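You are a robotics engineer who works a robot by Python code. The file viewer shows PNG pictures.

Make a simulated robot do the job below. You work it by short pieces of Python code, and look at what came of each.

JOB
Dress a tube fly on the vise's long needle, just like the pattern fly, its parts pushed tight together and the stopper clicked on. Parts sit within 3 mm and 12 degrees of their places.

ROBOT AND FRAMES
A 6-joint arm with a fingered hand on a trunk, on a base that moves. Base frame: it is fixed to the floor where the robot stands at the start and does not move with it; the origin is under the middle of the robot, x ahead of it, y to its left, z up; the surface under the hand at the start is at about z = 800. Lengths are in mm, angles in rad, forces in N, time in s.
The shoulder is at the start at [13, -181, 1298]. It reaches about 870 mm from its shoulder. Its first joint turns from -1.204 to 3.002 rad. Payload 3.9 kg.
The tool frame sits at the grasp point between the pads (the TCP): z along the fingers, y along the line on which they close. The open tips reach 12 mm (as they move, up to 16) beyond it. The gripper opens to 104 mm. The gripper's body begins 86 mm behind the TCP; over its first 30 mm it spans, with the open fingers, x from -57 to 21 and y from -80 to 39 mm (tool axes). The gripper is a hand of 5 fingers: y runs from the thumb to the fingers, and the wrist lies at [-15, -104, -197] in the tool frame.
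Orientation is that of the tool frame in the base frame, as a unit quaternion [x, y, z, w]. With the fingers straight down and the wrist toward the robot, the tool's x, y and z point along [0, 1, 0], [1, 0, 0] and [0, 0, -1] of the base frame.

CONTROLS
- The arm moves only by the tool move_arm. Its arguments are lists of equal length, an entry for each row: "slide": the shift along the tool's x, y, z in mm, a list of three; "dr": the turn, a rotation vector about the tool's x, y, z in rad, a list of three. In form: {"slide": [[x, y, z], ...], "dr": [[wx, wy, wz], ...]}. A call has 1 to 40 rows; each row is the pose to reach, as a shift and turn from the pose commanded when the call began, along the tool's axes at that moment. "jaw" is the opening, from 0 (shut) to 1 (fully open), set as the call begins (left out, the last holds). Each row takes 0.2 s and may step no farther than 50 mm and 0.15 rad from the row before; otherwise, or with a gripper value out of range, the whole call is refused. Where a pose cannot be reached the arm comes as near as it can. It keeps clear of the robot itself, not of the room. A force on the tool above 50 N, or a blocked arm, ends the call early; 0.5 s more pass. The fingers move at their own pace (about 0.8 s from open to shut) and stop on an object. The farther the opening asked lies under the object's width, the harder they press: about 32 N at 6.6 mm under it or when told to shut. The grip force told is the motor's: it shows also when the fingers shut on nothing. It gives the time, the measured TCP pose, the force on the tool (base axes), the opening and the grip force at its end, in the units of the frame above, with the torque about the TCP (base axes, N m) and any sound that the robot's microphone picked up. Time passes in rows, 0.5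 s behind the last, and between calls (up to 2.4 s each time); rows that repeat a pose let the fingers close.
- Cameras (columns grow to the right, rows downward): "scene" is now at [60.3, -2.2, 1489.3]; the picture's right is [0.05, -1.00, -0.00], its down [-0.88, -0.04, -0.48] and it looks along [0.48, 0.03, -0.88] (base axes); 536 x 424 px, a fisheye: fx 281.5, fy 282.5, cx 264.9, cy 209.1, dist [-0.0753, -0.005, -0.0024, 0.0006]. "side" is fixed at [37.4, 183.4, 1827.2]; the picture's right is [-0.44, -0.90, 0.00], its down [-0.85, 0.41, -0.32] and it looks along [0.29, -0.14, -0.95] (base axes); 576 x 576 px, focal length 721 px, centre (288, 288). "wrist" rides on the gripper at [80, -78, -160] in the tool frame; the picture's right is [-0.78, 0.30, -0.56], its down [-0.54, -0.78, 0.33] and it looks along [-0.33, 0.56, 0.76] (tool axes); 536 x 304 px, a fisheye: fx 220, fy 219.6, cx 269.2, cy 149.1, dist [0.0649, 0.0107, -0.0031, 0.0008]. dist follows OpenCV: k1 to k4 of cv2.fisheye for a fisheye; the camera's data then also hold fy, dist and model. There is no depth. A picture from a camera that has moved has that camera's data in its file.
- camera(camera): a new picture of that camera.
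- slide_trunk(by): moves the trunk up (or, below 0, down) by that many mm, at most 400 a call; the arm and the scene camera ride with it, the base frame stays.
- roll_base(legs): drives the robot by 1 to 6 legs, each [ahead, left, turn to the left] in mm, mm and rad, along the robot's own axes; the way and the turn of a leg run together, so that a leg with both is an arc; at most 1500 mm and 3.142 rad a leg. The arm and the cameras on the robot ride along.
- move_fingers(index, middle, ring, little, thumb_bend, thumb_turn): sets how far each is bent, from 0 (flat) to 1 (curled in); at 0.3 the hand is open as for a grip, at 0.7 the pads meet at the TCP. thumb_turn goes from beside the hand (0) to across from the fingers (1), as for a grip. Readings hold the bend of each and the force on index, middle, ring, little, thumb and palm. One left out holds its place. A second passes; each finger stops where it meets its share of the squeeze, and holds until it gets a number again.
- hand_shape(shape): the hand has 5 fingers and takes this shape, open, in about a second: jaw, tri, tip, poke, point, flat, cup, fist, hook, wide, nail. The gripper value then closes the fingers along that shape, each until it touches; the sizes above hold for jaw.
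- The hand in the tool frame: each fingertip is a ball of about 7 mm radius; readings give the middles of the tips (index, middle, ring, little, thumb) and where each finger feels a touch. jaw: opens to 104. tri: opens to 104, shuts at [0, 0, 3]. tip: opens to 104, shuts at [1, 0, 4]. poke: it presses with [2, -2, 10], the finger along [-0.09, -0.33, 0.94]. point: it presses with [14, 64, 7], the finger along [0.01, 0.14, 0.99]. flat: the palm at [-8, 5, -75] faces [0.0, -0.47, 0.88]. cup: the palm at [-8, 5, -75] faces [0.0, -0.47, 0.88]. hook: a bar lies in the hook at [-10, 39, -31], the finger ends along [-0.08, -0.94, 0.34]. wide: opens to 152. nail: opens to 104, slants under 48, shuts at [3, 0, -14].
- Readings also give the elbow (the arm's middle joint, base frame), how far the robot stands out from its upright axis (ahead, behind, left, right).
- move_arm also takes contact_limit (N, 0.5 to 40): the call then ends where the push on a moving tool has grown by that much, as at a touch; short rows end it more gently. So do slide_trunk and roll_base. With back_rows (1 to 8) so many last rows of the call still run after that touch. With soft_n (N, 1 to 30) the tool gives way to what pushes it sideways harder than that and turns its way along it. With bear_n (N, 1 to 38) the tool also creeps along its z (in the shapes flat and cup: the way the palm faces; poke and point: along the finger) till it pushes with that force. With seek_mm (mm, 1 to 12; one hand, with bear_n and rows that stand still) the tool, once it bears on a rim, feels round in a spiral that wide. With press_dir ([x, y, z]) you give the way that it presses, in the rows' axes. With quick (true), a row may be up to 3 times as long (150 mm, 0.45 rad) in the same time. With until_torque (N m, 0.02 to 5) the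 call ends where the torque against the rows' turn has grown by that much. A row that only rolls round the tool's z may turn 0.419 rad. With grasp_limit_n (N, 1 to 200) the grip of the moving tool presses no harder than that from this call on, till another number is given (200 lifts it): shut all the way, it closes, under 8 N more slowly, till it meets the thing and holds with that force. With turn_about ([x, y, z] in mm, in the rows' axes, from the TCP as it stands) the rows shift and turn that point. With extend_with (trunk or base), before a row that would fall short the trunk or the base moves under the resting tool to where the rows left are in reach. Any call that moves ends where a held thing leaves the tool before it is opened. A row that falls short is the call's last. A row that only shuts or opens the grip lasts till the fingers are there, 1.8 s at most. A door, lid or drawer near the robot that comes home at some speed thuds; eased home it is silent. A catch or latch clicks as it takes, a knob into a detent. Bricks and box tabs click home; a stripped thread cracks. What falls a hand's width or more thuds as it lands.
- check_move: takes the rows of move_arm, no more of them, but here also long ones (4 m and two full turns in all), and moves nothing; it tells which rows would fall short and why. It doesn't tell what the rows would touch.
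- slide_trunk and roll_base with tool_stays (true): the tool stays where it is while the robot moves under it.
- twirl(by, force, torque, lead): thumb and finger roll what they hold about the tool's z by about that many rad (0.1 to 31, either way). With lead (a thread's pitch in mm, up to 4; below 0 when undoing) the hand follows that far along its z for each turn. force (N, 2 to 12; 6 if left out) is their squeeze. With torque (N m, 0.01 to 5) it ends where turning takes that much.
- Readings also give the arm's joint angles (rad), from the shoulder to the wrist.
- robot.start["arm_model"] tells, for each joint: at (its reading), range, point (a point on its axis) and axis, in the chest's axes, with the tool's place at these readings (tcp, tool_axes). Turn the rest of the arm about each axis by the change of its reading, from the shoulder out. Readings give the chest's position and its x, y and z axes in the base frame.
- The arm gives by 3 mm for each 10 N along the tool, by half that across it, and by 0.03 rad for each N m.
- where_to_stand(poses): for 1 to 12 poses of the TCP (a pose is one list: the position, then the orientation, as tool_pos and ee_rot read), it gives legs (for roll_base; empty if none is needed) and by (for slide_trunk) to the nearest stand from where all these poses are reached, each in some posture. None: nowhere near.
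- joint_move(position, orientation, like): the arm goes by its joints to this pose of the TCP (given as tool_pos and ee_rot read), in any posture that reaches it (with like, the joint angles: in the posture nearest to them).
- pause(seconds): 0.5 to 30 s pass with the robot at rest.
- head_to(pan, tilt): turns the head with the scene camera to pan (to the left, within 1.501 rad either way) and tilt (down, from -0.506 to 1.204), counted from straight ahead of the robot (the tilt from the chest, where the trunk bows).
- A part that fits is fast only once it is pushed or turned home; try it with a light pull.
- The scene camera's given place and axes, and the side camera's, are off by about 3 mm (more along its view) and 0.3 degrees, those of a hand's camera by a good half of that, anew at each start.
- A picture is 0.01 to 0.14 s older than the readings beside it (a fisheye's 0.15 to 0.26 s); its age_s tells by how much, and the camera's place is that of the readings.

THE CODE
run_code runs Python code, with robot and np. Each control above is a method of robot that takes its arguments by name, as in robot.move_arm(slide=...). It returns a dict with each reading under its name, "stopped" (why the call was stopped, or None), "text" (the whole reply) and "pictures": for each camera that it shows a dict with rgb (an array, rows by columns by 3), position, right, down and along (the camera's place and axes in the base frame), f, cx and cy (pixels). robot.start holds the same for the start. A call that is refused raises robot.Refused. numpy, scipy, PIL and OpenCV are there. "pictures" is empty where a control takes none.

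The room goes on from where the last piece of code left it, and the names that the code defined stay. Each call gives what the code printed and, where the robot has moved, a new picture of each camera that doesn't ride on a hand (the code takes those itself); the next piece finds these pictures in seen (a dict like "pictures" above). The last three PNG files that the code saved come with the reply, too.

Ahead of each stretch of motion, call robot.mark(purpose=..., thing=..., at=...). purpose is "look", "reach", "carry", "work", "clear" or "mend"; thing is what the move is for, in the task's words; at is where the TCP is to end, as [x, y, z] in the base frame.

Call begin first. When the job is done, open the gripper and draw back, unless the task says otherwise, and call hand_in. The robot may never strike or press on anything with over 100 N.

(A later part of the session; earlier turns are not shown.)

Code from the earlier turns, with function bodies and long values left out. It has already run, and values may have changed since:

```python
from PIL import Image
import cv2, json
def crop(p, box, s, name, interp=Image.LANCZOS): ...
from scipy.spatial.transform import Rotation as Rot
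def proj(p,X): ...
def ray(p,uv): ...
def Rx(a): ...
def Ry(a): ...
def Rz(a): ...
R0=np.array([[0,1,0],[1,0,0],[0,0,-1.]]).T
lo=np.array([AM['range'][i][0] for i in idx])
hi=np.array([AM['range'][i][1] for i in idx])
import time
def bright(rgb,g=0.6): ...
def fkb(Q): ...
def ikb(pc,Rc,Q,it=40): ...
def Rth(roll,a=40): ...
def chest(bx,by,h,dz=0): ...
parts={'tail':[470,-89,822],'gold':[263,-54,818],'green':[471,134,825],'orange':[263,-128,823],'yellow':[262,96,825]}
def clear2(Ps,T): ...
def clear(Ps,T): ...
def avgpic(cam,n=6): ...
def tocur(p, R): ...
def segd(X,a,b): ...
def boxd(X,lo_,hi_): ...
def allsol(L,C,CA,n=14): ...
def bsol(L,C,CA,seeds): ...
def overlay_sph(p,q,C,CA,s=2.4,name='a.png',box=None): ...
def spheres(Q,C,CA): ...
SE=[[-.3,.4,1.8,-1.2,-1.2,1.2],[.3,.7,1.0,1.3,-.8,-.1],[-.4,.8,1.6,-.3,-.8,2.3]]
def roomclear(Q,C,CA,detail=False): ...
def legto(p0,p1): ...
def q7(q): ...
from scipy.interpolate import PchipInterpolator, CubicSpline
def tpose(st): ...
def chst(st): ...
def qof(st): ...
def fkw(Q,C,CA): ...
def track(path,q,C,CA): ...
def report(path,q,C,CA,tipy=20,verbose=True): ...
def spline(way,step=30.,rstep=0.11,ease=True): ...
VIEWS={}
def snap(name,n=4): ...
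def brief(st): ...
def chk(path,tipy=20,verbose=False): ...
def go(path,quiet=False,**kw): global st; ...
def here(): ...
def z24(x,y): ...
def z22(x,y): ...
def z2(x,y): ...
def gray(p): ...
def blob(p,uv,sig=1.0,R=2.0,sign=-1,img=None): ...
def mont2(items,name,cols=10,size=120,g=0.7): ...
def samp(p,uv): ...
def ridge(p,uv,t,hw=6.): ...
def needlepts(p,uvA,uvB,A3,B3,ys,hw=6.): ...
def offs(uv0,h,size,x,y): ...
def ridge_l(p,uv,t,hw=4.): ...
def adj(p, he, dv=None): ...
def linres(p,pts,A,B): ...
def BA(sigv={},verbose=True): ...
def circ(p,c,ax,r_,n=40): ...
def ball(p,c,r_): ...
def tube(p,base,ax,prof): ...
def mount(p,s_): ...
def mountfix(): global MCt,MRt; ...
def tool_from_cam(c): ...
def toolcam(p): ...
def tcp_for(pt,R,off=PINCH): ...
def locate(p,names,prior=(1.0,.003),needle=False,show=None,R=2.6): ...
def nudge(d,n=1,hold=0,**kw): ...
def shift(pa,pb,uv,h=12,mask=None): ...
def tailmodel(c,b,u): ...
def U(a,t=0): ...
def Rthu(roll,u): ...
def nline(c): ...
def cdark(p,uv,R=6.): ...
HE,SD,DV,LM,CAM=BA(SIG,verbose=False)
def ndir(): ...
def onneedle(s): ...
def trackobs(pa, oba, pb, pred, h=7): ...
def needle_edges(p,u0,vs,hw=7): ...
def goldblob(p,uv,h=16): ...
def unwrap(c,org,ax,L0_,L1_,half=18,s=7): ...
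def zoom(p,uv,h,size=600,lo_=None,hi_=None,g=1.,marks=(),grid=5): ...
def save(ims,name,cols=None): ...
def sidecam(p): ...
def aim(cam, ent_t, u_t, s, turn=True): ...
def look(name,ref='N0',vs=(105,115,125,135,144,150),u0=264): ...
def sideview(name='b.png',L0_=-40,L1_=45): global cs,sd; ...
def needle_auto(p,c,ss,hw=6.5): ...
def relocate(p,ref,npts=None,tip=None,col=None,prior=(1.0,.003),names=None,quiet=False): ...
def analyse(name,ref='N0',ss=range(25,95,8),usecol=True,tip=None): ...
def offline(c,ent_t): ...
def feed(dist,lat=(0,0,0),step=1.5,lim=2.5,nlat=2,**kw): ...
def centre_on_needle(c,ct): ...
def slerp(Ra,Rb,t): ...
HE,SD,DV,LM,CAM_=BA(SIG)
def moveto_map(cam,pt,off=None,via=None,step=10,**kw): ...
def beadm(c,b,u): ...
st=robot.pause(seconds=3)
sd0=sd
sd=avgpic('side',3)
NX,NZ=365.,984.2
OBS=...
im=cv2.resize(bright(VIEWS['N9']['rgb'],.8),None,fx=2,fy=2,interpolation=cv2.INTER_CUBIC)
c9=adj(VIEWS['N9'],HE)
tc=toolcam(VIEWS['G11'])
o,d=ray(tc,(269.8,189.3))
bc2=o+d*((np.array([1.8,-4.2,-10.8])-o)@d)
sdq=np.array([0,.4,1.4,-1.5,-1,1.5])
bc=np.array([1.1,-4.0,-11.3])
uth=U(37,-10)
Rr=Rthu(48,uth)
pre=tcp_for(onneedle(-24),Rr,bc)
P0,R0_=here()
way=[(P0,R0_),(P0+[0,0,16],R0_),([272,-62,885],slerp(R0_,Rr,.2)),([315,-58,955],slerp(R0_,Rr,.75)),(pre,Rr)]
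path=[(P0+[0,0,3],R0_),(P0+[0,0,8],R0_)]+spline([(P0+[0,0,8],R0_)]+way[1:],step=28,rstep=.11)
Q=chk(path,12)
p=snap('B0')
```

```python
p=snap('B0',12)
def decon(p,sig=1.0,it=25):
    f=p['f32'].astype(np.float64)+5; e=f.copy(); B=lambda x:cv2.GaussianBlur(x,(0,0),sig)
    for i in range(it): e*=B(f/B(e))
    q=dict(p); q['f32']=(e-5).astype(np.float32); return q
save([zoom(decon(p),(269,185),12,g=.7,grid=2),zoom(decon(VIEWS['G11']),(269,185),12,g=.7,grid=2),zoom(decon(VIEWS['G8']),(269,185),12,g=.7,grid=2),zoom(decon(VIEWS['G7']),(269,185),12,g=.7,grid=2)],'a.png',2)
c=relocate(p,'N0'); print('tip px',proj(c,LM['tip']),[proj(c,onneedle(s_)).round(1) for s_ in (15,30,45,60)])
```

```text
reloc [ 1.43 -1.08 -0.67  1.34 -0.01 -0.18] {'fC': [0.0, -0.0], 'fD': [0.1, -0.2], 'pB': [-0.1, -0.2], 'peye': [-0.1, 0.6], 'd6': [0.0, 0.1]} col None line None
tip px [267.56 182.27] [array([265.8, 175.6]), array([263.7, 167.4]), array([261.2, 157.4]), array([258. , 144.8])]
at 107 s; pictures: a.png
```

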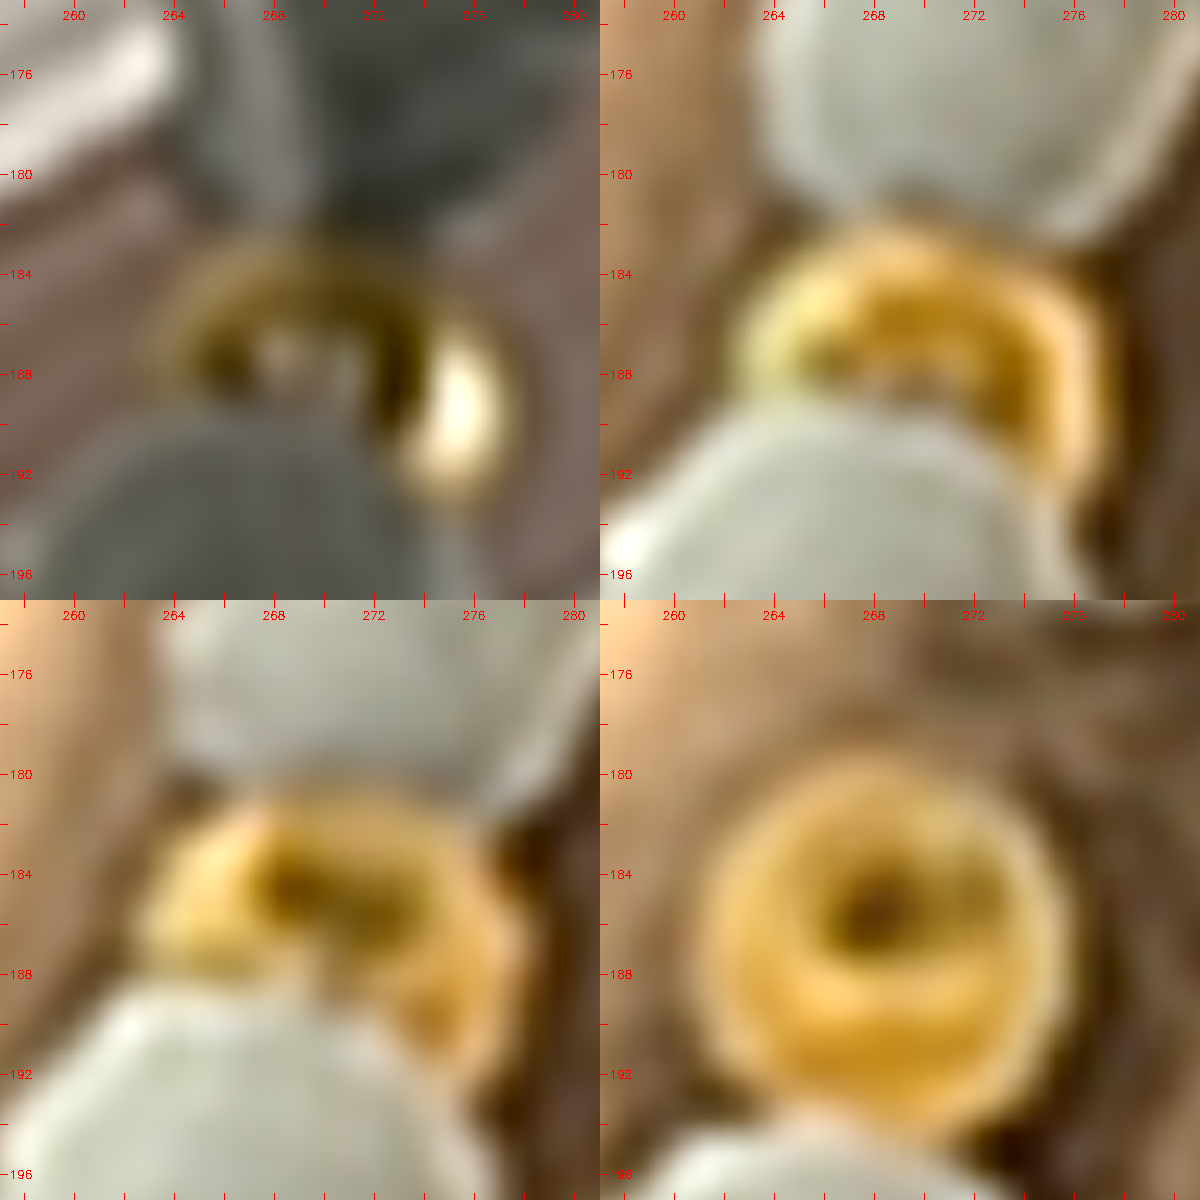

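```python
tc=toolcam(p); o,d=ray(tc,(270,189.6)); bc=o+d*((np.array([1.8,-4.2,-10.9])-o)@d); ub=U(38,-14.5); mouth=bc+4.5*ub
print(bc,proj(tc,mouth))
c=relocate(p,'N0',tip=np.array([268.0,182.0])); CAM['B0']=c
offline(c,mouth)
tg=aim(c,mouth,uth,-5.5,turn=False); P0,R0_=here(); d=tg[0]-P0; lat=d-ndir()*(d@ndir())
robot.mark(purpose='work',thing='gold bead onto the needle',at=(tg[0]+ndir()*20).round().tolist())
go([(P0+lat*min(1,t*2)+(d-lat)*t,R0_) for t in (.2,.45,.7,.9,1,1)],contact_limit=2.5)
p=snap('B1',10); c=relocate(p,'B0',names=['fC','fD','pB','peye','d6','d5','redh']); CAM['B1']=c; offline(c,mouth)
save([zoom(decon(p),(269,182),14,g=.7,grid=2),zoom(decon(p),(269,182),14,g=.7,grid=2,marks=[nline(c),proj(c,LM['tip']),circ(tc,mouth,ub,3.5)])],'a.png')
```

```text
[  0.84  -4.15 -11.44] [269.4  188.47]
reloc [ 1.48 -1.31 -1.07  1.01 -0.69 -0.07] {'fC': [0.1, -0.0], 'fD': [0.1, -0.2], 'pB': [-0.1, -0.3], 'peye': [-0.0, 0.4], 'd6': [0.0, 0.1]} col None line None
mouth s=-18.5 off line: base [ 0.41  0.   -0.01] tool [0.28 0.27 0.15]
mouth now at s=-18.5 shift [-0.53 13.    0.01] turn deg 0.0
{'stopped': None, 'time': 108.3, 'tool_pos': [372.0, -28.8, 982.7], 'ee_rot': [0.765, 0.412, -0.035, 0.494], 'force': [-0.2, 0.3, 0.1], 'moment': [0.02, 0.0, 0.04], 'grip_width': 6.8, 'grip_force': 2.6, 'finger forces': [3.0, 0.0, 0.0, 0.1, 2.8, 0.0]}
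  tips [4.4, 6.8, -13.0] [2.5, -14.4, -15.7] q [0.089, 0.349, 0.0, 1.459, -1.278, -1.058, 1.14] trunk [-400.0, 57.0]
   touch : [[2.0, 2.4, -9.4], None, None, None, [2.4, -9.8, -11.5]]
   joints allow a turn about the tool's z of : [1.92, -3.84]
  err [ 0.73  0.8  -2.01] [0. 0. 0.]
reloc [-0.03 -2.52 -0.05  1.7  -0.52 -2.07] {'fC': [-0.1, 0.0], 'fD': [-0.2, -0.1], 'pB': [0.0, -0.0], 'peye': [0.1, 0.1], 'd6': [-0.0, -0.0], 'd5': [-0.0, -0.0], 'redh': [0.2, 0.0]} col None line None
mouth s=-7.0 off line: base [-0.53 -0.   -0.16] tool [-0.28 -0.47 -0.1 ]
at 108 s; pictures: scene, side, a.png
```

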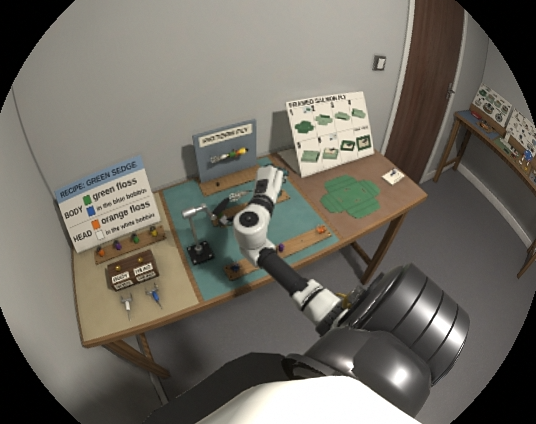

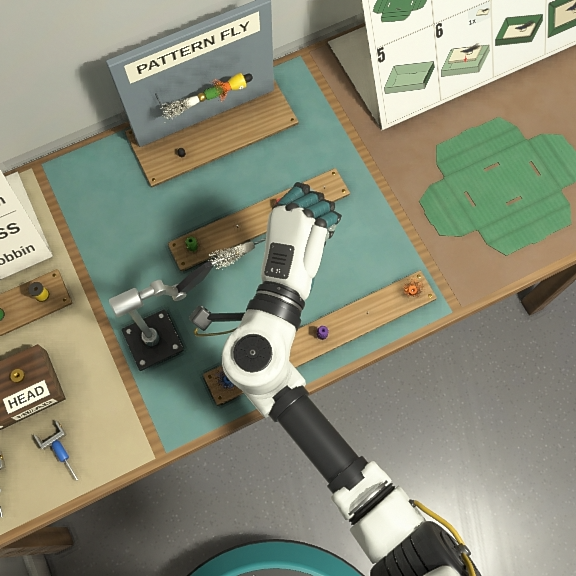

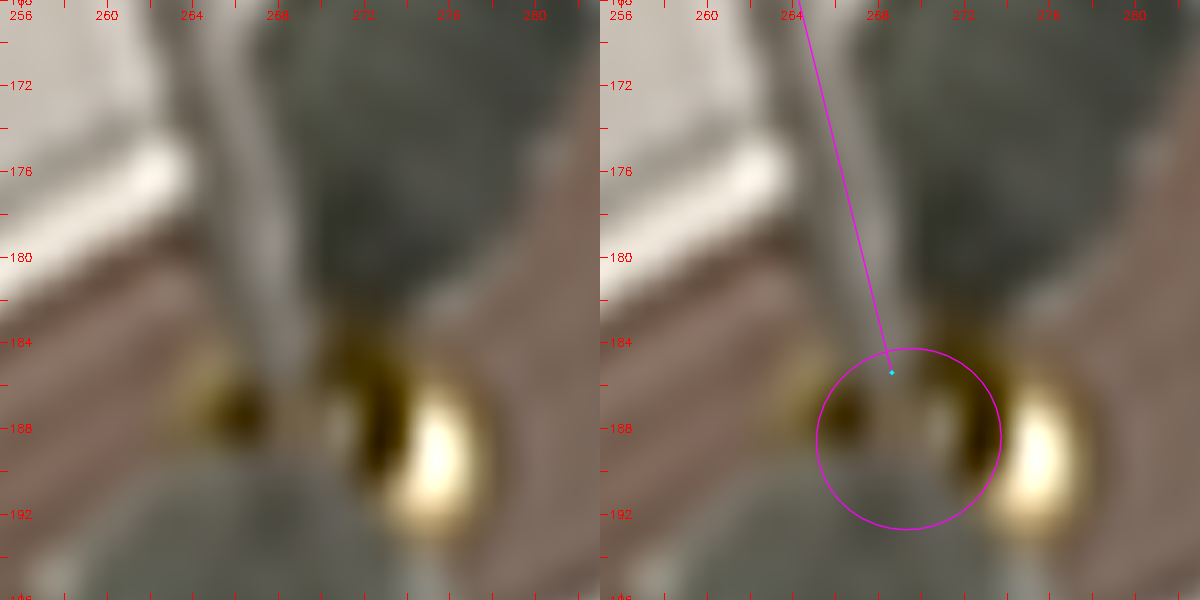

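```python
feed(12,lat=[0.4,0,0.1],step=1.2,lim=2.2)
p=snap('B2',10); c=relocate(p,'B0',names=['fC','fD','pB','peye','d6','d5','redh']); CAM['B2']=c; offline(c,mouth)
save([zoom(decon(p),(269,182),14,g=.7,grid=2),zoom(decon(p),(269,182),14,g=.7,grid=2,marks=[nline(c),proj(c,LM['tip']),circ(tc,mouth,ub,3.5)])],'a.png')
```

```text
{'stopped': None, 'time': 110.9, 'tool_pos': [372.2, -17.1, 983.0], 'ee_rot': [0.765, 0.412, -0.035, 0.494], 'force': [-0.5, 0.8, -0.5], 'moment': [0.01, -0.01, 0.0], 'grip_width': 7.2, 'grip_force': 2.9, 'finger forces': [2.8, 0.0, 0.1, 0.0, 3.0, 0.0]}
  tips [4.4, 6.8, -13.0] [2.5, -14.4, -15.7] q [0.098, 0.319, 0.0, 1.463, -1.3, -1.061, 1.126] trunk [-400.0, 57.0]
   touch : [[2.6, 2.5, -10.1], None, None, None, [1.4, -9.8, -12.0]]
   joints allow a turn about the tool's z of : [1.92, -3.84]
  err [-0.09 -0.3   0.2 ] [0. 0. 0.]
reloc [ 0.46 -0.65 -1.2   0.37 -1.19 -1.15] {'fC': [-0.2, 0.0], 'fD': [-0.1, -0.1], 'pB': [-0.0, 0.2], 'peye': [0.2, 0.5], 'd6': [0.2, -0.3], 'd5': [0.0, -0.1], 'redh': [-0.0, -0.1]} col None line None
mouth s=5.1 off line: base [-0.41 -0.   -0.17] tool [-0.19 -0.39 -0.06]
at 111 s; pictures: scene, side, a.png
```

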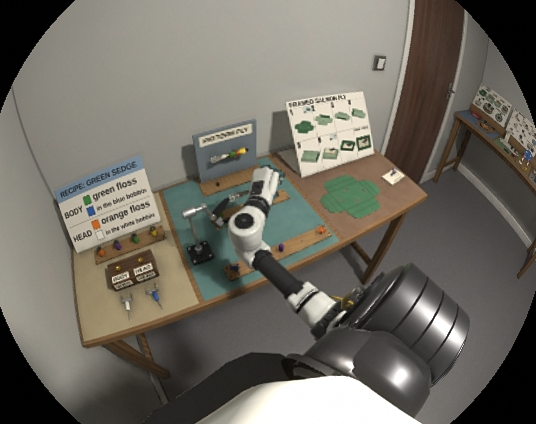

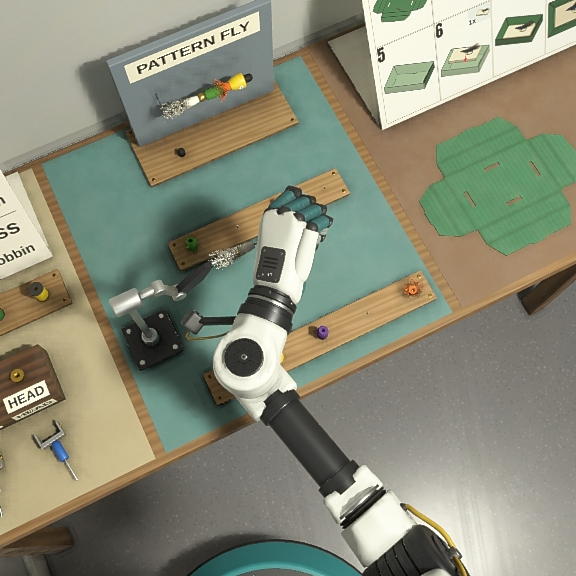

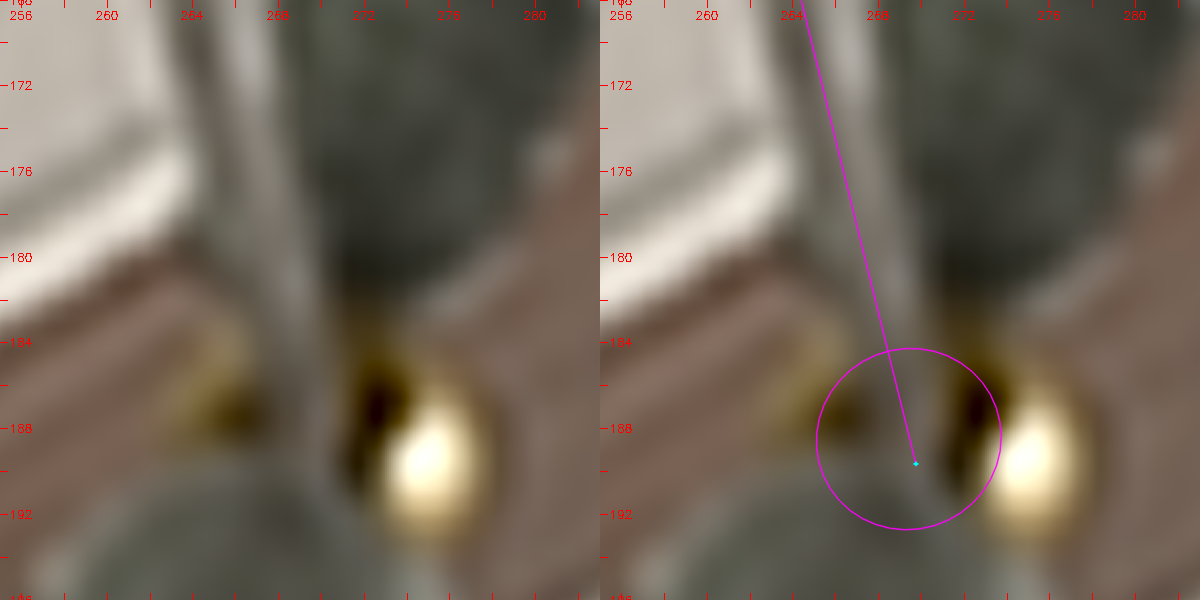

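```python
P0,R0_=here(); Q=chk([(P0+ndir()*t,R0_) for t in range(5,80,10)],0); print(roomclear(Q,*chst(st)).round())
assert roomclear(Q,*chst(st)).min()>11
robot.mark(purpose='work',thing='gold bead along the needle to the tail',at=(P0+ndir()*75).round().tolist())
ds=[1.5,3,4.5,6,8,10,13,17,21,26,31,36,41,46,51,56,60,64,67]
go([(P0+ndir()*t+np.array([0.3,0,0.1])*min(1,t/6),R0_) for t in ds],contact_limit=3)
p=snap('B3',6); crop(bright(p['rgb'],.8),(0,0,536,304),2.4,'a.png')
save([zoom(decon(p),(269,178),24,g=.7)],'c.png')
```

```text
n8 e0.0 m0.53 sv79 body32 room11 tips-1 dq0.03 [ 0.16  0.13  1.44 -1.46 -1.08  1.09]
[19. 15. 13. 12. 12. 12. 12. 12.]
{'stopped': None, 'time': 115.2, 'tool_pos': [371.9, 48.8, 982.3], 'ee_rot': [0.765, 0.412, -0.035, 0.494], 'force': [0.1, -0.1, 0.2], 'moment': [-0.01, -0.05, 0.01], 'grip_width': 6.8, 'grip_force': 3.1, 'finger forces': [2.4, 0.1, 0.0, 0.1, 2.6, 0.0]}
  tips [4.4, 6.8, -13.0] [2.5, -14.4, -15.7] q [0.152, 0.147, 0.0, 1.445, -1.456, -1.075, 1.087] trunk [-400.0, 57.0]
   touch : [[1.0, 1.8, -8.7], None, None, None, [0.7, -10.1, -11.0]]
   joints allow a turn about the tool's z of : [1.92, -2.967]
  err [ 0.03 -1.1  -0.81] [0. 0. 0.]
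at 115 s; pictures: scene, side, a.png, c.png
```

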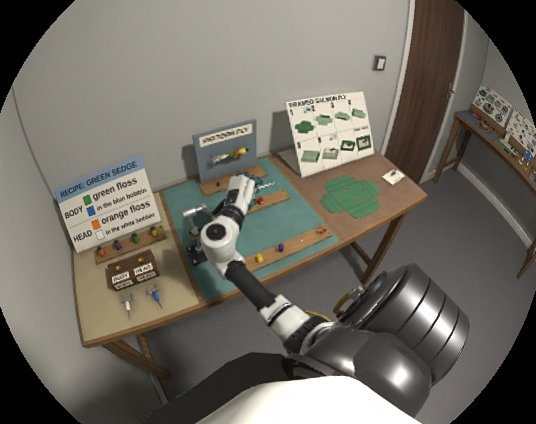

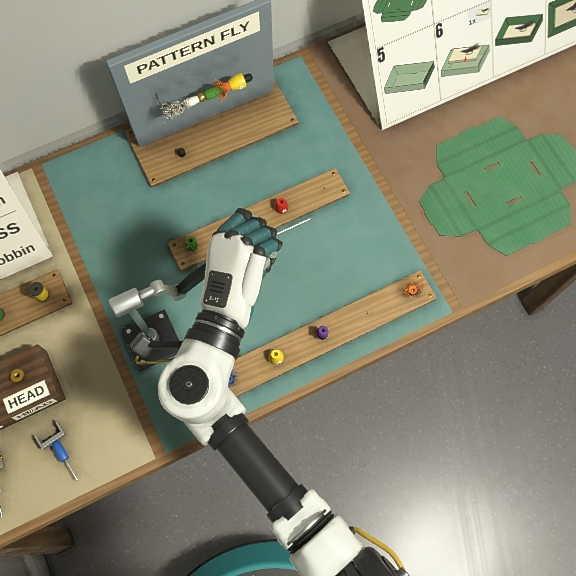

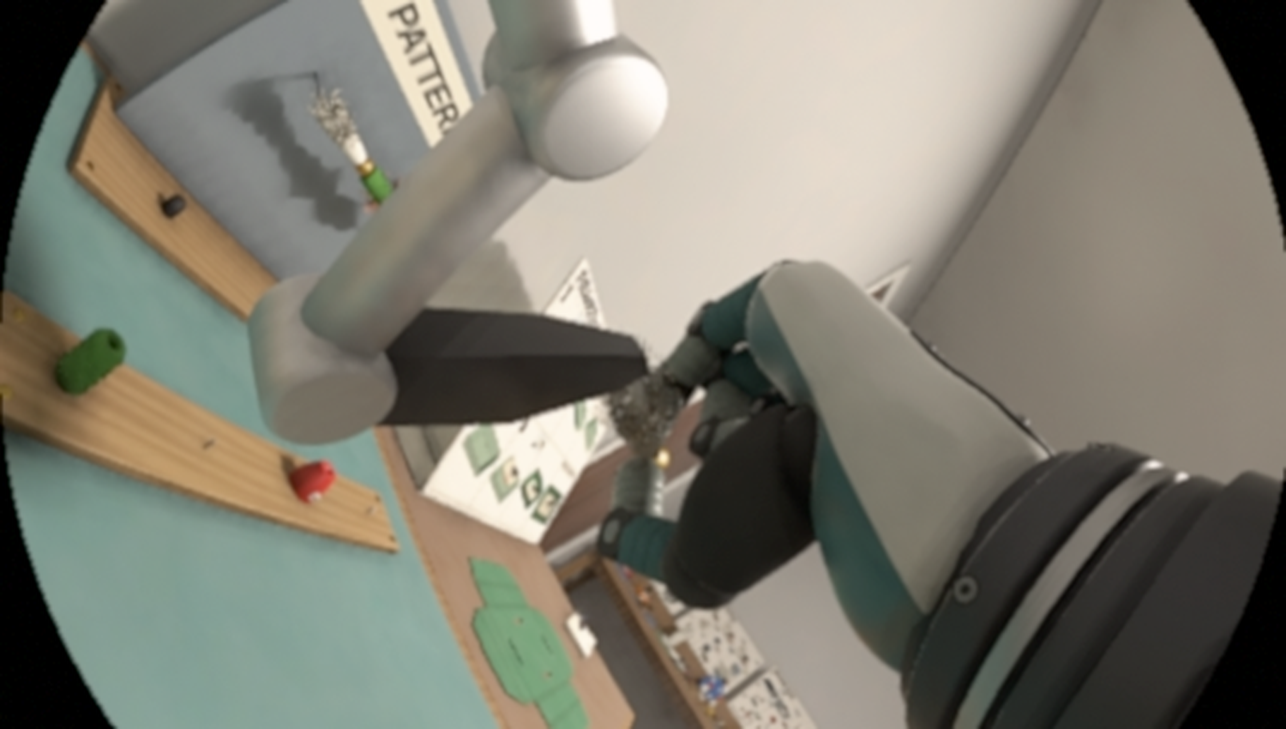

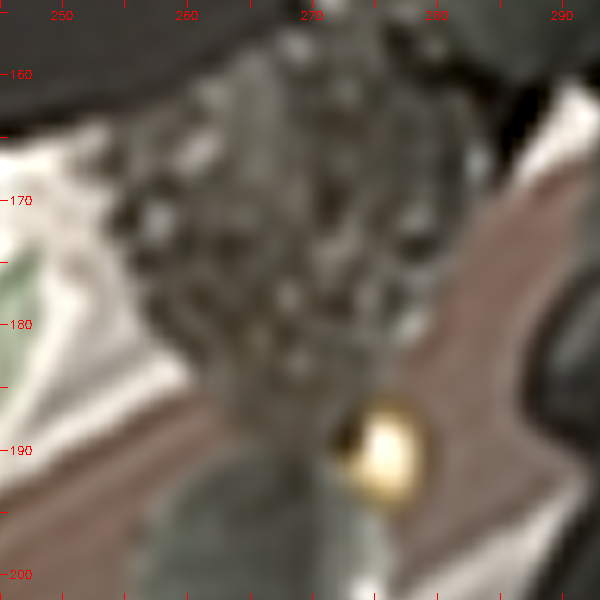

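```python
feed(9,step=1.3,lim=2)
p=snap('B4',6); save([zoom(decon(p),(269,178),24,g=.7)],'c.png')
```

```text
{'stopped': "stopped in row 5: the force on the tool changed by as much as was asked; the commanded pose now lies on the row's line, as far along as the tool got", 'time': 116.8, 'tool_pos': [371.8, 52.4, 983.2], 'ee_rot': [0.764, 0.412, -0.035, 0.495], 'force': [-0.1, -1.1, -0.8], 'moment': [-0.02, 0.01, 0.01], 'grip_width': 6.7, 'grip_force': 3.0, 'finger forces': [2.1, 0.0, 0.0, 0.0, 3.1, 0.0]}
  tips [4.4, 6.8, -13.0] [3.3, -16.0, -14.9] q [0.155, 0.138, 0.0, 1.443, -1.464, -1.075, 1.087] trunk [-400.0, 57.0]
   touch : [[-0.3, 1.1, -9.2], None, None, None, [2.5, -10.4, -14.5]]
   joints allow a turn about the tool's z of : [1.92, -2.967]
   stopped in row 5 : the force on the tool changed by as much as was asked; the commanded pose now lies on the row's line, as far along as the tool got
  err [-0.02 -5.4   0.9 ] [-0.14 -0.04  0.05]
at 117 s; pictures: scene, side, c.png
```

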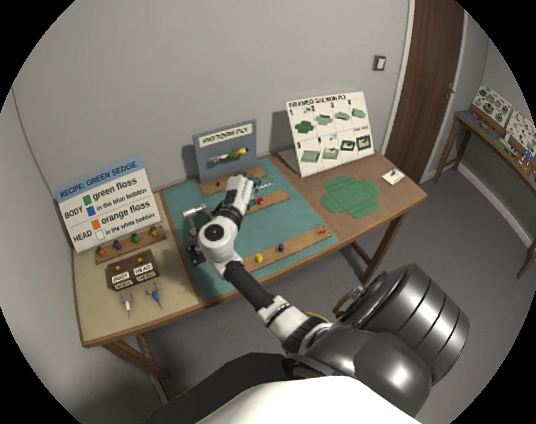

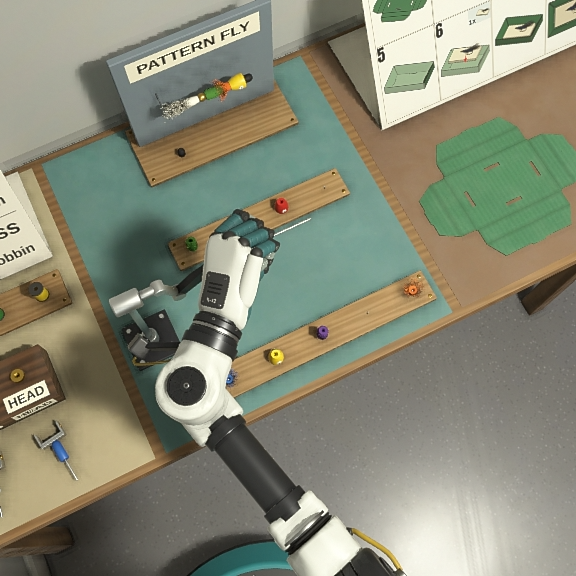

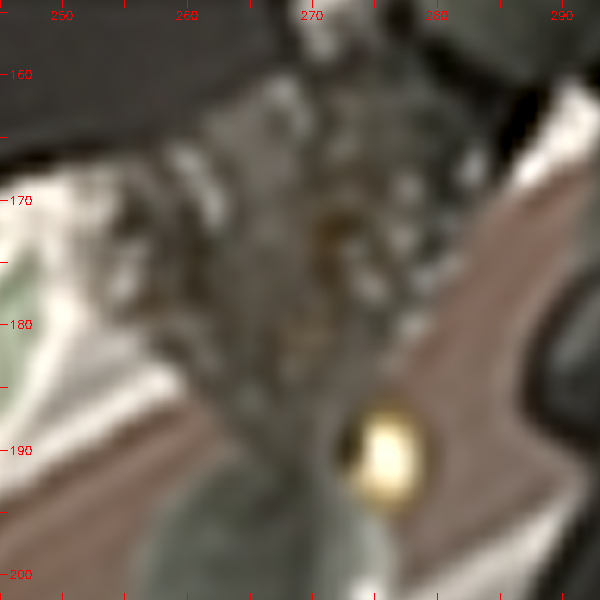

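```python
parts.update(green=[468.2,134,823],orange=[261.5,-130.2,816],yellow=[260,95.5,822])
def Rg(psi,a=40): return Rz(psi)@Rx(a)@R0
t0=time.time(); res=[]
rolls=[40,50,60]; pg=[65,55,45,35]; po=[50,35,20,-70,-85,-100]; py=[-40,-50,-60]
for bx,by,h in [(bx,by,h) for bx in (-60,-90,-120,-150) for by in (230,260,290,320,345) for h in (12,16,20,24,28,32)]:
    C,CA=chest(bx,by,h,0)
    L=[([365,y,984],Rth(r_)) for r_ in rolls for y in (-45,52)]
    G=[(np.array(parts['green'])+[0,0,z],Rg(ps,42)) for ps in pg for z in (0,35)]+[(np.array(parts['orange'])+[0,0,z],Rg(ps)) for ps in po for z in (0,40)]+[(np.array(parts['yellow'])+[0,0,z],Rg(ps)) for ps in py for z in (0,40)]
    s,Q,D=bsol(L+G,C,CA,SE)
    s2=s.reshape(-1,2).min(1); th,g,o,y_=s2[:3],s2[3:7],s2[7:13],s2[13:]
    yy=np.minimum(y_,s[:6:2]).max()
    res.append((min(th.max(),g.max(),o.max(),yy),bx,by,h,th.round(1),g.round(1),o.round(1),y_.round(1),Q[6+2*g.argmax()].round(1),D[6+2*g.argmax()].round(1)))
res.sort(key=lambda r:-r[0])
for x in res[:16]: print(round(x[0],2),*x[1:])
print('--- best for green + threading only')
res.sort(key=lambda r:-min(r[4].max(),r[5].max()))
for x in res[:10]: print(round(x[0],2),*x[1:])
```

```text
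0.78 -60 320 20 [0.9 1.  1. ] [-9.   0.8  0.3  0.1] [ 0.9  0.  -0.3 -9.  -9.  -0.5] [0.4 0.7 1. ] [ 0.6  0.6  0.7  1.4 -1.6 -0.9] [1.5 5.  0.8 0.8]
0.69 -120 260 28 [0.7 1.  1. ] [-9.  -9.   0.7  0.3] [ 0.7 -0.9 -9.  -9.  -0.5 -0.5] [1.2 1.4 0.2] [ 0.5  0.6  0.8  1.5 -1.4 -0.7] [2.4 5.3 1.  0.7]
0.66 -90 320 20 [1. 1. 1.] [-9.  -9.   0.7  0.2] [ 0.   0.9 -1.1 -9.  -9.  -0.2] [0.8 1.1 1.4] [ 0.6  0.6  0.6  1.4 -1.5 -0.8] [2.  5.1 0.7 0.8]
0.64 -90 345 12 [0.7 1.  1. ] [-9.  -9.  -9.   0.6] [-9.  -9.   1.  -9.  -0.   0.3] [1.1 1.4 1.4] [ 0.7  0.5  0.6  1.3 -1.4 -0.7] [2.3 4.7 0.6 0.7]
0.63 -60 320 24 [1. 1. 1.] [-9.   0.6  0.5  0.4] [ 0.9 -0.8 -0.9 -9.  -9.  -0.5] [0.  0.4 0.7] [ 0.5  0.7  0.8  1.5 -1.6 -0.8] [1.7 5.5 1.1 0.6]
0.63 -150 260 24 [0.5 0.7 1. ] [-9.  -9.  -9.   0.6] [ 0.8  0.8 -0.7 -9.  -0.2  0.4] [ 1.5  1.1 -0. ] [ 0.7  0.6  0.6  1.4 -1.3 -0.6] [2.3 5.  0.6 0.7]
0.62 -60 345 12 [0.6 0.9 1. ] [-9.  -9.   0.6  0. ] [-9.   0.7  0.6 -9.  -9.  -0.2] [0.8 1.1 1.3] [ 0.7  0.5  0.6  1.3 -1.6 -0.8] [1.8 4.6 0.6 0.7]
0.6 -120 290 28 [1. 1. 1.] [-9.  -9.   0.6  0.4] [ 0.7 -0.5 -0.9 -9.  -9.  -0.5] [0.7 1.1 1.4] [ 0.6  0.7  0.6  1.5 -1.4 -0.8] [2.2 5.6 0.6 1. ]
0.55 -120 290 32 [1. 1. 1.] [-9.  -9.   0.9  0.7] [ 0.5 -1.  -0.8 -9.  -9.  -0.5] [0.3 0.8 1.2] [ 0.4  0.8  0.7  1.7 -1.4 -0.7] [2.4 6.1 0.9 0.9]
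0.55 -120 260 24 [0.1 0.4 0.5] [-9.  -9.   0.6  0.1] [ 1.2 -0.3 -1.4 -9.  -0.5  0.2] [ 1.3  0.8 -0.5] [ 0.7  0.6  0.6  1.4 -1.4 -0.7] [2.3 5.  0.6 0.9]
0.5 -150 260 32 [1. 1. 1.] [-9.  -9.  -9.   0.5] [ 0.8 -1.1 -0.9 -9.  -0.9 -0.5] [1.1 1.5 1.1] [ 0.4  0.7  0.9  1.6 -1.2 -0.5] [3.2 5.9 1.2 0.5]
0.49 -90 290 20 [0.1 0.4 0.6] [-9.  -9.   0.5 -0. ] [ 1.1  0.3 -0.2 -9.  -0.2 -0.1] [1.1 1.3 0.1] [ 0.6  0.6  0.8  1.4 -1.5 -0.7] [2.1 4.8 1.1 0.5]
0.48 -60 345 20 [1. 1. 1.] [-9.   0.   0.5  0.2] [-9.   0.7 -1.  -9.  -9.  -0.8] [-0.   0.4  0.8] [ 0.4  0.7  0.9  1.6 -1.5 -0.7] [2.1 5.4 1.3 0.5]
0.48 -90 290 24 [0.7 1.  1. ] [-9.  -9.   0.5  0.2] [ 1.  -0.7 -0.9 -9.  -0.7 -0.3] [0.8 1.1 0.8] [ 0.4  0.6  0.9  1.5 -1.4 -0.6] [2.3 5.3 1.3 0.5]
0.48 -120 320 24 [1. 1. 1.] [-9.  -9.  -9.   0.5] [-9.   0.5 -1.  -9.  -9.  -0.5] [0.7 1.1 1.4] [ 0.5  0.7  0.8  1.6 -1.3 -0.6] [2.7 5.6 1.  0.5]
0.47 -60 345 16 [1. 1. 1.] [-9.  -9.   0.5  0.1] [-9.   0.7 -0.4 -9.  -9.  -0.3] [0.4 0.8 1.1] [ 0.6  0.6  0.8  1.4 -1.5 -0.7] [1.9 4.9 1.1 0.5]
--- best for green + threading only
0.0 -90 320 32 [0.9 1.  1. ] [-9.   0.5  1.1  1. ] [ 0.  -1.1 -0.9 -9.  -9.  -9. ] [-0.4  0.1  0.5] [ 0.2  0.9  0.9  1.8 -1.3 -0.7] [2.7 6.6 1.3 1.1]
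-0.29 -60 320 32 [0.6 0.9 1. ] [0.8 1.  1.5 1.5] [-0.3 -0.5 -0.9 -9.  -9.  -1.5] [-0.6 -0.2  0.2] [-0.2  1.   1.3  2.1 -1.  -0.6] [3.1 7.4 1.8 1.5]
-0.34 -90 260 32 [0.9 1.  1. ] [0.  0.6 1.  0.9] [-1.1 -1.  -9.  -2.1 -0.8 -0.3] [0.5 0.8 0.3] [ 0.2  0.8  1.1  1.7 -1.3 -0.5] [3.  6.2 1.7 1. ]
-0.35 -90 290 32 [1. 1. 1.] [-9.   0.9  1.   1. ] [-0.4 -4.1 -1.3 -9.  -9.  -0.6] [0.1 0.5 0.9] [ 0.2  0.8  1.   1.8 -1.3 -0.6] [2.9 6.5 1.5 1. ]
-0.56 -60 345 28 [0.6 1.  1. ] [-9.  1.  1.  1.] [-9.  -0.6 -0.8 -9.  -9.  -9. ] [-0.7 -0.2  0.2] [ 0.4  0.8  0.8  1.7 -1.6 -0.9] [1.7 6.1 1.  1. ]
-0.59 -90 345 32 [0.1 0.8 1. ] [-9.  -9.   1.1  1.1] [-9.  -9.  -0.6 -9.  -9.  -9. ] [-0.9 -0.3  0.2] [ 0.   1.   1.   2.  -1.1 -0.6] [3.4 7.1 1.5 1.1]
-0.65 -60 290 32 [1. 1. 1.] [0.6 0.9 1.4 1.4] [-1.1 -0.9 -1.7 -2.3 -1.4 -0.6] [-0.1  0.2  0.5] [-0.2  1.   1.4  2.  -0.9 -0.5] [3.5 7.2 1.9 1.4]
0.55 -120 290 32 [1. 1. 1.] [-9.  -9.   0.9  0.7] [ 0.5 -1.  -0.8 -9.  -9.  -0.5] [0.3 0.8 1.2] [ 0.4  0.8  0.7  1.7 -1.4 -0.7] [2.4 6.1 0.9 0.9]
0.24 -60 320 28 [1. 1. 1.] [0.5 0.7 0.9 0.9] [ 0.2 -0.9 -0.8 -9.  -9.  -1.1] [-0.3  0.1  0.5] [ 0.1  0.8  1.1  1.8 -1.3 -0.6] [2.8 6.5 1.7 0.9]
-0.25 -60 290 28 [0.9 0.9 1. ] [0.5 0.4 0.9 0.9] [-0.5 -3.2 -2.2 -9.  -1.2 -0.2] [0.1 0.5 0.8] [ 0.1  0.8  1.2  1.7 -1.3 -0.5] [2.9 6.2 1.8 0.9]
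at 117 s; pictures: none, as the robot has not moved
```

```python
from scipy.optimize import minimize
HS=np.array([[83,-83,-167,23],[50,-85,-175,15],[-15,-62,-143,42],[-17,-30,-112,40],[-5,5,-85,28],[-35,5,-85,26],[-40,20,-55,18],[-15,25,-50,20],[8,35,-55,14],[5,-40,-75,20]],float)
FS=np.array([[0,24,2,9],[2,40,-20,11],[0,-25,2,10],[0,-36,-28,13],[-10,15,-22,10],[-26,12,-27,10],[-42,8,-40,10]],float)
EXTRA=[((364.7,72,NZ),(364.5,95,NZ),7)]
STILL=[((468.7,-16,808),(468.7,-16,826),10),((260.5,20.2,808),(260.5,20.2,829),8),((259.5,170.5,808),(259.5,170.5,818),14)]
def fingerclear(Q,C,CA,extra=()):
    T,Rt,Ps,As=fkb(Q); X=np.stack([T+Rt@h[:3] for h in FS],1)@CA.T+C
    d=np.min([segd(X,a,b)-r_ for a,b,r_ in OBS+EXTRA+STILL+list(extra)],0)-FS[:,3]
    return np.minimum(d,X[...,2]-808-FS[:,3]+12).min(1)
def jac_sv(Q):
    T,Rt,Ps,As=fkb(Q); J=np.concatenate([np.cross(As,T[:,None]-Ps),200*As],2); return np.linalg.svd(J,compute_uv=False)[:,-1]
def plan(qa,qb,C,CA,K=2,n=26,want=32,init=None,extra=(),it=60):
    ts=np.linspace(0,1,K+2); s=np.linspace(0,1,n)
    def curve(x): return CubicSpline(ts,np.vstack([qa,x.reshape(K,6),qb]),bc_type='natural')(s)
    e=np.array([qa,qb]); rc0=roomclear(e,C,CA); fc0=fingerclear(e,C,CA,extra)
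    def lim(c0): return np.minimum(want,np.minimum(c0[0]+s*160,c0[1]+(1-s)*160))
    def cost(x):
        Q=curve(x); T,Rt,Ps,As=fkb(Q)
        L=(np.diff(T,axis=0)**2).sum()*n/300**2+(np.diff(Q,axis=0)**2).sum()*n/9
        pen=(np.maximum(lim(rc0)-roomclear(Q,C,CA),0)**2).sum()/60+(np.maximum(lim(fc0)-fingerclear(Q,C,CA,extra),0)**2).sum()/60
        pen+=(np.maximum(32-jac_sv(Q),0)**2).sum()/150+(np.maximum(.25-np.minimum(Q-lo,hi-Q),0)**2).sum()*40+(np.maximum(25-clear(Ps,T),0)**2).sum()/100
        return L+pen
    x0=np.array([qa+(qb-qa)*t for t in ts[1:-1]]).ravel() if init is None else np.ravel(init)
    r_=minimize(cost,x0,method='L-BFGS-B',options=dict(maxiter=it))
    sp=CubicSpline(ts,np.vstack([qa,r_.x.reshape(K,6),qb]),bc_type='natural'); Q=sp(s); T,Rt,Ps,As=fkb(Q)
    print('cost %.1f room %d fing %d sv %d lim %.2f body %d'%(r_.fun,roomclear(Q,C,CA).min(),fingerclear(Q,C,CA,extra).min(),jac_sv(Q).min(),np.minimum(Q-lo,hi-Q).min(),clear(Ps,T).min()))
    return sp
def jrows(sp,C,CA,step=34,rstep=.125,jstep=.2):
    s=np.linspace(0,1,200); Q=sp(s); F=fkw(Q,C,CA); P=np.array([f[0] for f in F]); Rs=Rot.from_matrix([f[1] for f in F])
    d=np.max([np.linalg.norm(np.diff(P,axis=0),axis=1)/step,(Rs[1:]*Rs[:-1].inv()).magnitude()/rstep,np.abs(np.diff(Q,axis=0)).max(1)/jstep],0); t=np.r_[0,np.cumsum(d)]
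    n=int(np.ceil(t[-1]))+2; w_=np.ones(n); w_[[0,-1]]=.4; w_[[1,-2]]=.75; u=np.cumsum(w_)/w_.sum()
    return fkw(sp(np.interp(u*t[-1],t,s)),C,CA)
def ik1(p_,R,C,CA,seed):
    Q,e,J=ikb((CA.T@(np.array(p_)-C))[None],(CA.T@R)[None],np.array(seed,float)[None],it=60); assert e[0]<1,e; return Q[0]
for bx,by,h in [(-75,300,31),(-60,300,32),(-60,280,31),(-45,300,31),(-75,290,34)]:
    CG,CAG=chest(bx,by,h); print(bx,by,h)
    for ps in (35,45,55):
      for a_ in (40,48):
        L=[(tcp_for(np.array(parts['green'])+[0,0,z],Rg(ps,a_)),Rg(ps,a_)) for z in (0,30)]
        s,Q,D=bsol(L,CG,CAG,SE); print('  ',ps,a_,s.round(1),Q[0],'room',roomclear(Q,CG,CAG).round(),roomclear(Q,CG,CAG,True).argmin(1),'sv',jac_sv(Q).round())
    s,Q,D=bsol([([365,y,984],Rth(r_)) for r_ in (45,55) for y in (-45,52)],CG,CAG,SE); print('   thread',s.round(1),Q[2],Q[3],D[:,1]*30)
```

```text
-75 300 31
   35 40 [1.3 1.9] [-0.07  0.94  1.31  1.91 -0.98 -0.45] room [29. 53.] [4 5] sv [56. 56.]
   35 48 [1.  1.8] [ 0.04  0.89  1.11  1.99 -1.14 -0.53] room [23. 48.] [4 4] sv [50. 53.]
   45 40 [1.3 1.8] [ 0.1   0.87  1.15  1.82 -1.23 -0.59] room [28. 52.] [4 4] sv [51. 54.]
   45 48 [0.7 1.6] [ 0.26  0.82  0.89  1.84 -1.4  -0.66] room [15. 40.] [3 3] sv [38. 47.]
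   55 40 [0.9 1.6] [ 0.29  0.8   0.95  1.69 -1.47 -0.74] room [20. 41.] [3 3] sv [42. 49.]
   55 48 [0.  1.1] [ 0.65  0.72  0.39  1.53 -1.65 -0.95] room [30. 32.] [2 2] sv [ 1. 33.]
   thread [1.3 1.  1.3 1. ] [-0.77  0.64  1.92 -1.31 -1.56  1.6 ] [-0.53  0.25  1.92 -1.6  -1.35  1.36] [131.03  54.02 130.2   54.32]
-60 300 32
   35 40 [1.7 1.7] [-0.19  1.01  1.38  2.   -0.88 -0.47] room [37. 55.] [5 7] sv [57. 52.]
   35 48 [1.4 1.8] [-0.08  0.95  1.19  2.09 -1.06 -0.54] room [31. 58.] [4 4] sv [53. 53.]
   45 40 [1.6 1.8] [-0.02  0.93  1.24  1.91 -1.15 -0.58] room [35. 61.] [4 4] sv [54. 54.]
   45 48 [1.  1.7] [ 0.12  0.87  1.02  1.94 -1.33 -0.64] room [23. 51.] [3 3] sv [45. 50.]
   55 40 [1.1 1.7] [ 0.16  0.86  1.08  1.79 -1.39 -0.71] room [24. 50.] [3 3] sv [48. 52.]
   55 48 [0.7 1.4] [ 0.35  0.79  0.78  1.75 -1.57 -0.78] room [16. 37.] [2 2] sv [31. 43.]
   thread [1.1 1.  1.3 1. ] [-0.83  0.63  1.95 -1.32 -1.6   1.62] [-0.58  0.24  1.95 -1.62 -1.38  1.38] [123.6   49.4  122.84  49.71]
-60 280 31
   35 40 [1.4 1.9] [-0.14  0.94  1.43  1.87 -0.9  -0.38] room [31. 52.] [5 5] sv [60. 58.]
   35 48 [1.3 1.9] [-0.04  0.9   1.25  1.99 -1.05 -0.47] room [29. 53.] [4 4] sv [56. 57.]
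   45 40 [1.4 1.9] [ 0.02  0.88  1.28  1.82 -1.15 -0.52] room [30. 55.] [4 4] sv [57. 58.]
   45 48 [1.  1.8] [ 0.14  0.83  1.07  1.88 -1.31 -0.58] room [22. 48.] [3 3] sv [49. 54.]
   55 40 [0.9 1.9] [ 0.19  0.81  1.12  1.72 -1.39 -0.66] room [20. 44.] [3 3] sv [52. 56.]
   55 48 [0.6 1.5] [ 0.36  0.75  0.84  1.71 -1.55 -0.73] room [12. 34.] [2 2] sv [36. 46.]
   thread [1.3 0.9 1.3 0.9] [-0.75  0.54  1.95 -1.39 -1.52  1.54] [-0.53  0.16  1.94 -1.69 -1.32  1.35] [106.04  26.32 105.21  27.75]
-45 300 31
   35 40 [1.7 1.7] [-0.23  1.01  1.44  2.   -0.85 -0.45] room [37. 55.] [5 7] sv [59. 52.]
   35 48 [1.5 1.8] [-0.12  0.95  1.26  2.1  -1.03 -0.53] room [34. 61.] [4 4] sv [55. 55.]
   45 40 [1.7 1.8] [-0.07  0.94  1.31  1.92 -1.11 -0.56] room [37. 64.] [4 4] sv [56. 55.]
   45 48 [1.2 1.8] [ 0.06  0.88  1.1   1.96 -1.29 -0.61] room [26. 54.] [3 3] sv [50. 53.]
   55 40 [1.2 1.8] [ 0.1   0.87  1.17  1.81 -1.36 -0.68] room [26. 53.] [3 3] sv [53. 55.]
   55 48 [0.7 1.6] [ 0.26  0.8   0.91  1.8  -1.53 -0.73] room [15. 39.] [2 2] sv [40. 48.]
   thread [1.  1.  1.2 1. ] [-0.84  0.6   1.97 -1.36 -1.58  1.62] [-0.61  0.21  1.97 -1.66 -1.36  1.39] [113.8   37.98 113.1   38.81]
-75 290 34
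   35 40 [1.7 1.7] [-0.18  1.01  1.35  2.02 -0.88 -0.47] room [38. 55.] [5 7] sv [56. 52.]
   35 48 [1.4 1.7] [-0.06  0.95  1.15  2.1  -1.06 -0.55] room [32. 58.] [4 4] sv [51. 52.]
   45 40 [1.6 1.7] [-0.    0.94  1.2   1.92 -1.14 -0.59] room [36. 62.] [4 4] sv [52. 52.]
   45 48 [1.1 1.6] [ 0.15  0.88  0.96  1.95 -1.33 -0.65] room [23. 51.] [3 3] sv [42. 48.]
   55 40 [1.2 1.7] [ 0.18  0.86  1.02  1.79 -1.39 -0.72] room [25. 51.] [3 3] sv [45. 50.]
   55 48 [0.8 1.3] [ 0.41  0.79  0.68  1.73 -1.58 -0.82] room [19. 38.] [2 2] sv [23. 38.]
   thread [1.2 1.  1.3 1. ] [-0.8   0.63  1.94 -1.29 -1.62  1.61] [-0.55  0.26  1.93 -1.59 -1.41  1.36] [127.68  54.88 126.84  54.91]
at 117 s; pictures: none, as the robot has not moved
```

```python
GX,GY,GH=-72,295,32
CG,CAG=chest(GX,GY,GH); CT,CAT=chst(st)
Rgg=Rg(38,40); grn=np.array([468.2,134,823.]); wg=Rgg@[np.cos(np.radians(40)),0,np.sin(np.radians(40))]
qpre=ik1(tcp_for(grn+[0,0,32]-wg*10,Rgg),Rgg,CG,CAG,[-.1,1,1.3,2,-.9,-.5])
qlift=ik1(tcp_for(grn+[0,0,25],Rgg),Rgg,CG,CAG,qpre)
qth=ik1(tcp_for(onneedle(-36),Rth(50)),Rth(50),CG,CAG,[-.8,.6,1.9,-1.3,-1.6,1.6]); print(qpre,qth)
t0=time.time()
init=[ik1([470,-40,900],Rz(0)@Rx(30)@R0,CG,CAG,qpre),ik1([400,-90,960],Ry(-25)@Rz(-15)@Rx(-10)@R0,CG,CAG,(qpre+qth)/2)] if False else None
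spB=plan(qlift,qth,CG,CAG,K=3,want=34); print(time.time()-t0)
Q=spB(np.linspace(0,1,15))
for q,(p_,R),rc,fc,sv in zip(Q,fkw(Q,CG,CAG),roomclear(Q,CG,CAG),fingerclear(Q,CG,CAG),jac_sv(Q)): print(q,p_.round(),'z',R[:,2],round(rc),round(fc),round(sv))
```

```text
[-0.11  1.05  1.36  2.01 -0.98 -0.45] [-0.8   0.65  2.   -1.24 -1.57  1.5 ]
cost 121.3 room -12 fing 17 sv 5 lim 0.24 body 122
11.174981117248535
[-0.13  1.03  1.38  1.99 -0.96 -0.44] [470. 132. 851.] z [-0.4   0.51 -0.77] 55 43 55
[-0.01  1.12  1.59  1.85 -1.05 -0.29] [496. 173. 943.] z [-0.37  0.38 -0.85] 75 95 49
[ 0.11  1.24  1.78  1.68 -1.11 -0.15] [ 516.  188. 1032.] z [-0.24  0.21 -0.95] 74 124 36
[ 0.21  1.39  1.96  1.47 -1.15 -0.01] [ 540.  177. 1126.] z [ 0.03  0.02 -1.  ] 129 194 15
[ 0.3   1.6   2.1   1.19 -1.15  0.13] [ 566.  146. 1248.] z [ 0.39 -0.22 -0.9 ] 128 300 12
[ 0.34  1.83  2.2   0.86 -1.13  0.26] [ 567.  127. 1387.] z [ 0.7  -0.42 -0.58] 157 419 40
[ 0.32  1.99  2.26  0.52 -1.12  0.39] [ 546.  140. 1481.] z [ 0.83 -0.51 -0.24] 191 488 54
[ 0.21  1.98  2.27  0.25 -1.17  0.54] [ 547.  157. 1481.] z [ 0.85 -0.52 -0.11] 194 480 53
[ 0.    1.74  2.25  0.07 -1.31  0.71] [ 578.  132. 1358.] z [ 0.77 -0.56 -0.31] 155 379 39
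[-0.27  1.37  2.21 -0.05 -1.5   0.88] [ 557.   64. 1149.] z [ 0.47 -0.62 -0.63] 146 204 12
[-0.52  0.98  2.15 -0.17 -1.67  1.04] [439. -14. 961.] z [ 0.04 -0.62 -0.78] 20 23 21
[-0.7   0.72  2.1  -0.35 -1.76  1.18] [320. -65. 881.] z [-0.18 -0.62 -0.76] 15 71 45
[-0.79  0.61  2.06 -0.61 -1.75  1.3 ] [286. -88. 882.] z [-0.12 -0.69 -0.71] 51 67 61
[-0.81  0.6   2.03 -0.91 -1.68  1.4 ] [317. -82. 924.] z [ 0.15 -0.78 -0.61] 29 62 73
[-0.8   0.65  2.   -1.24 -1.57  1.5 ] [364. -42. 986.] z [ 0.49 -0.77 -0.41] 30 24 81
at 117 s; pictures: none, as the robot has not moved
```

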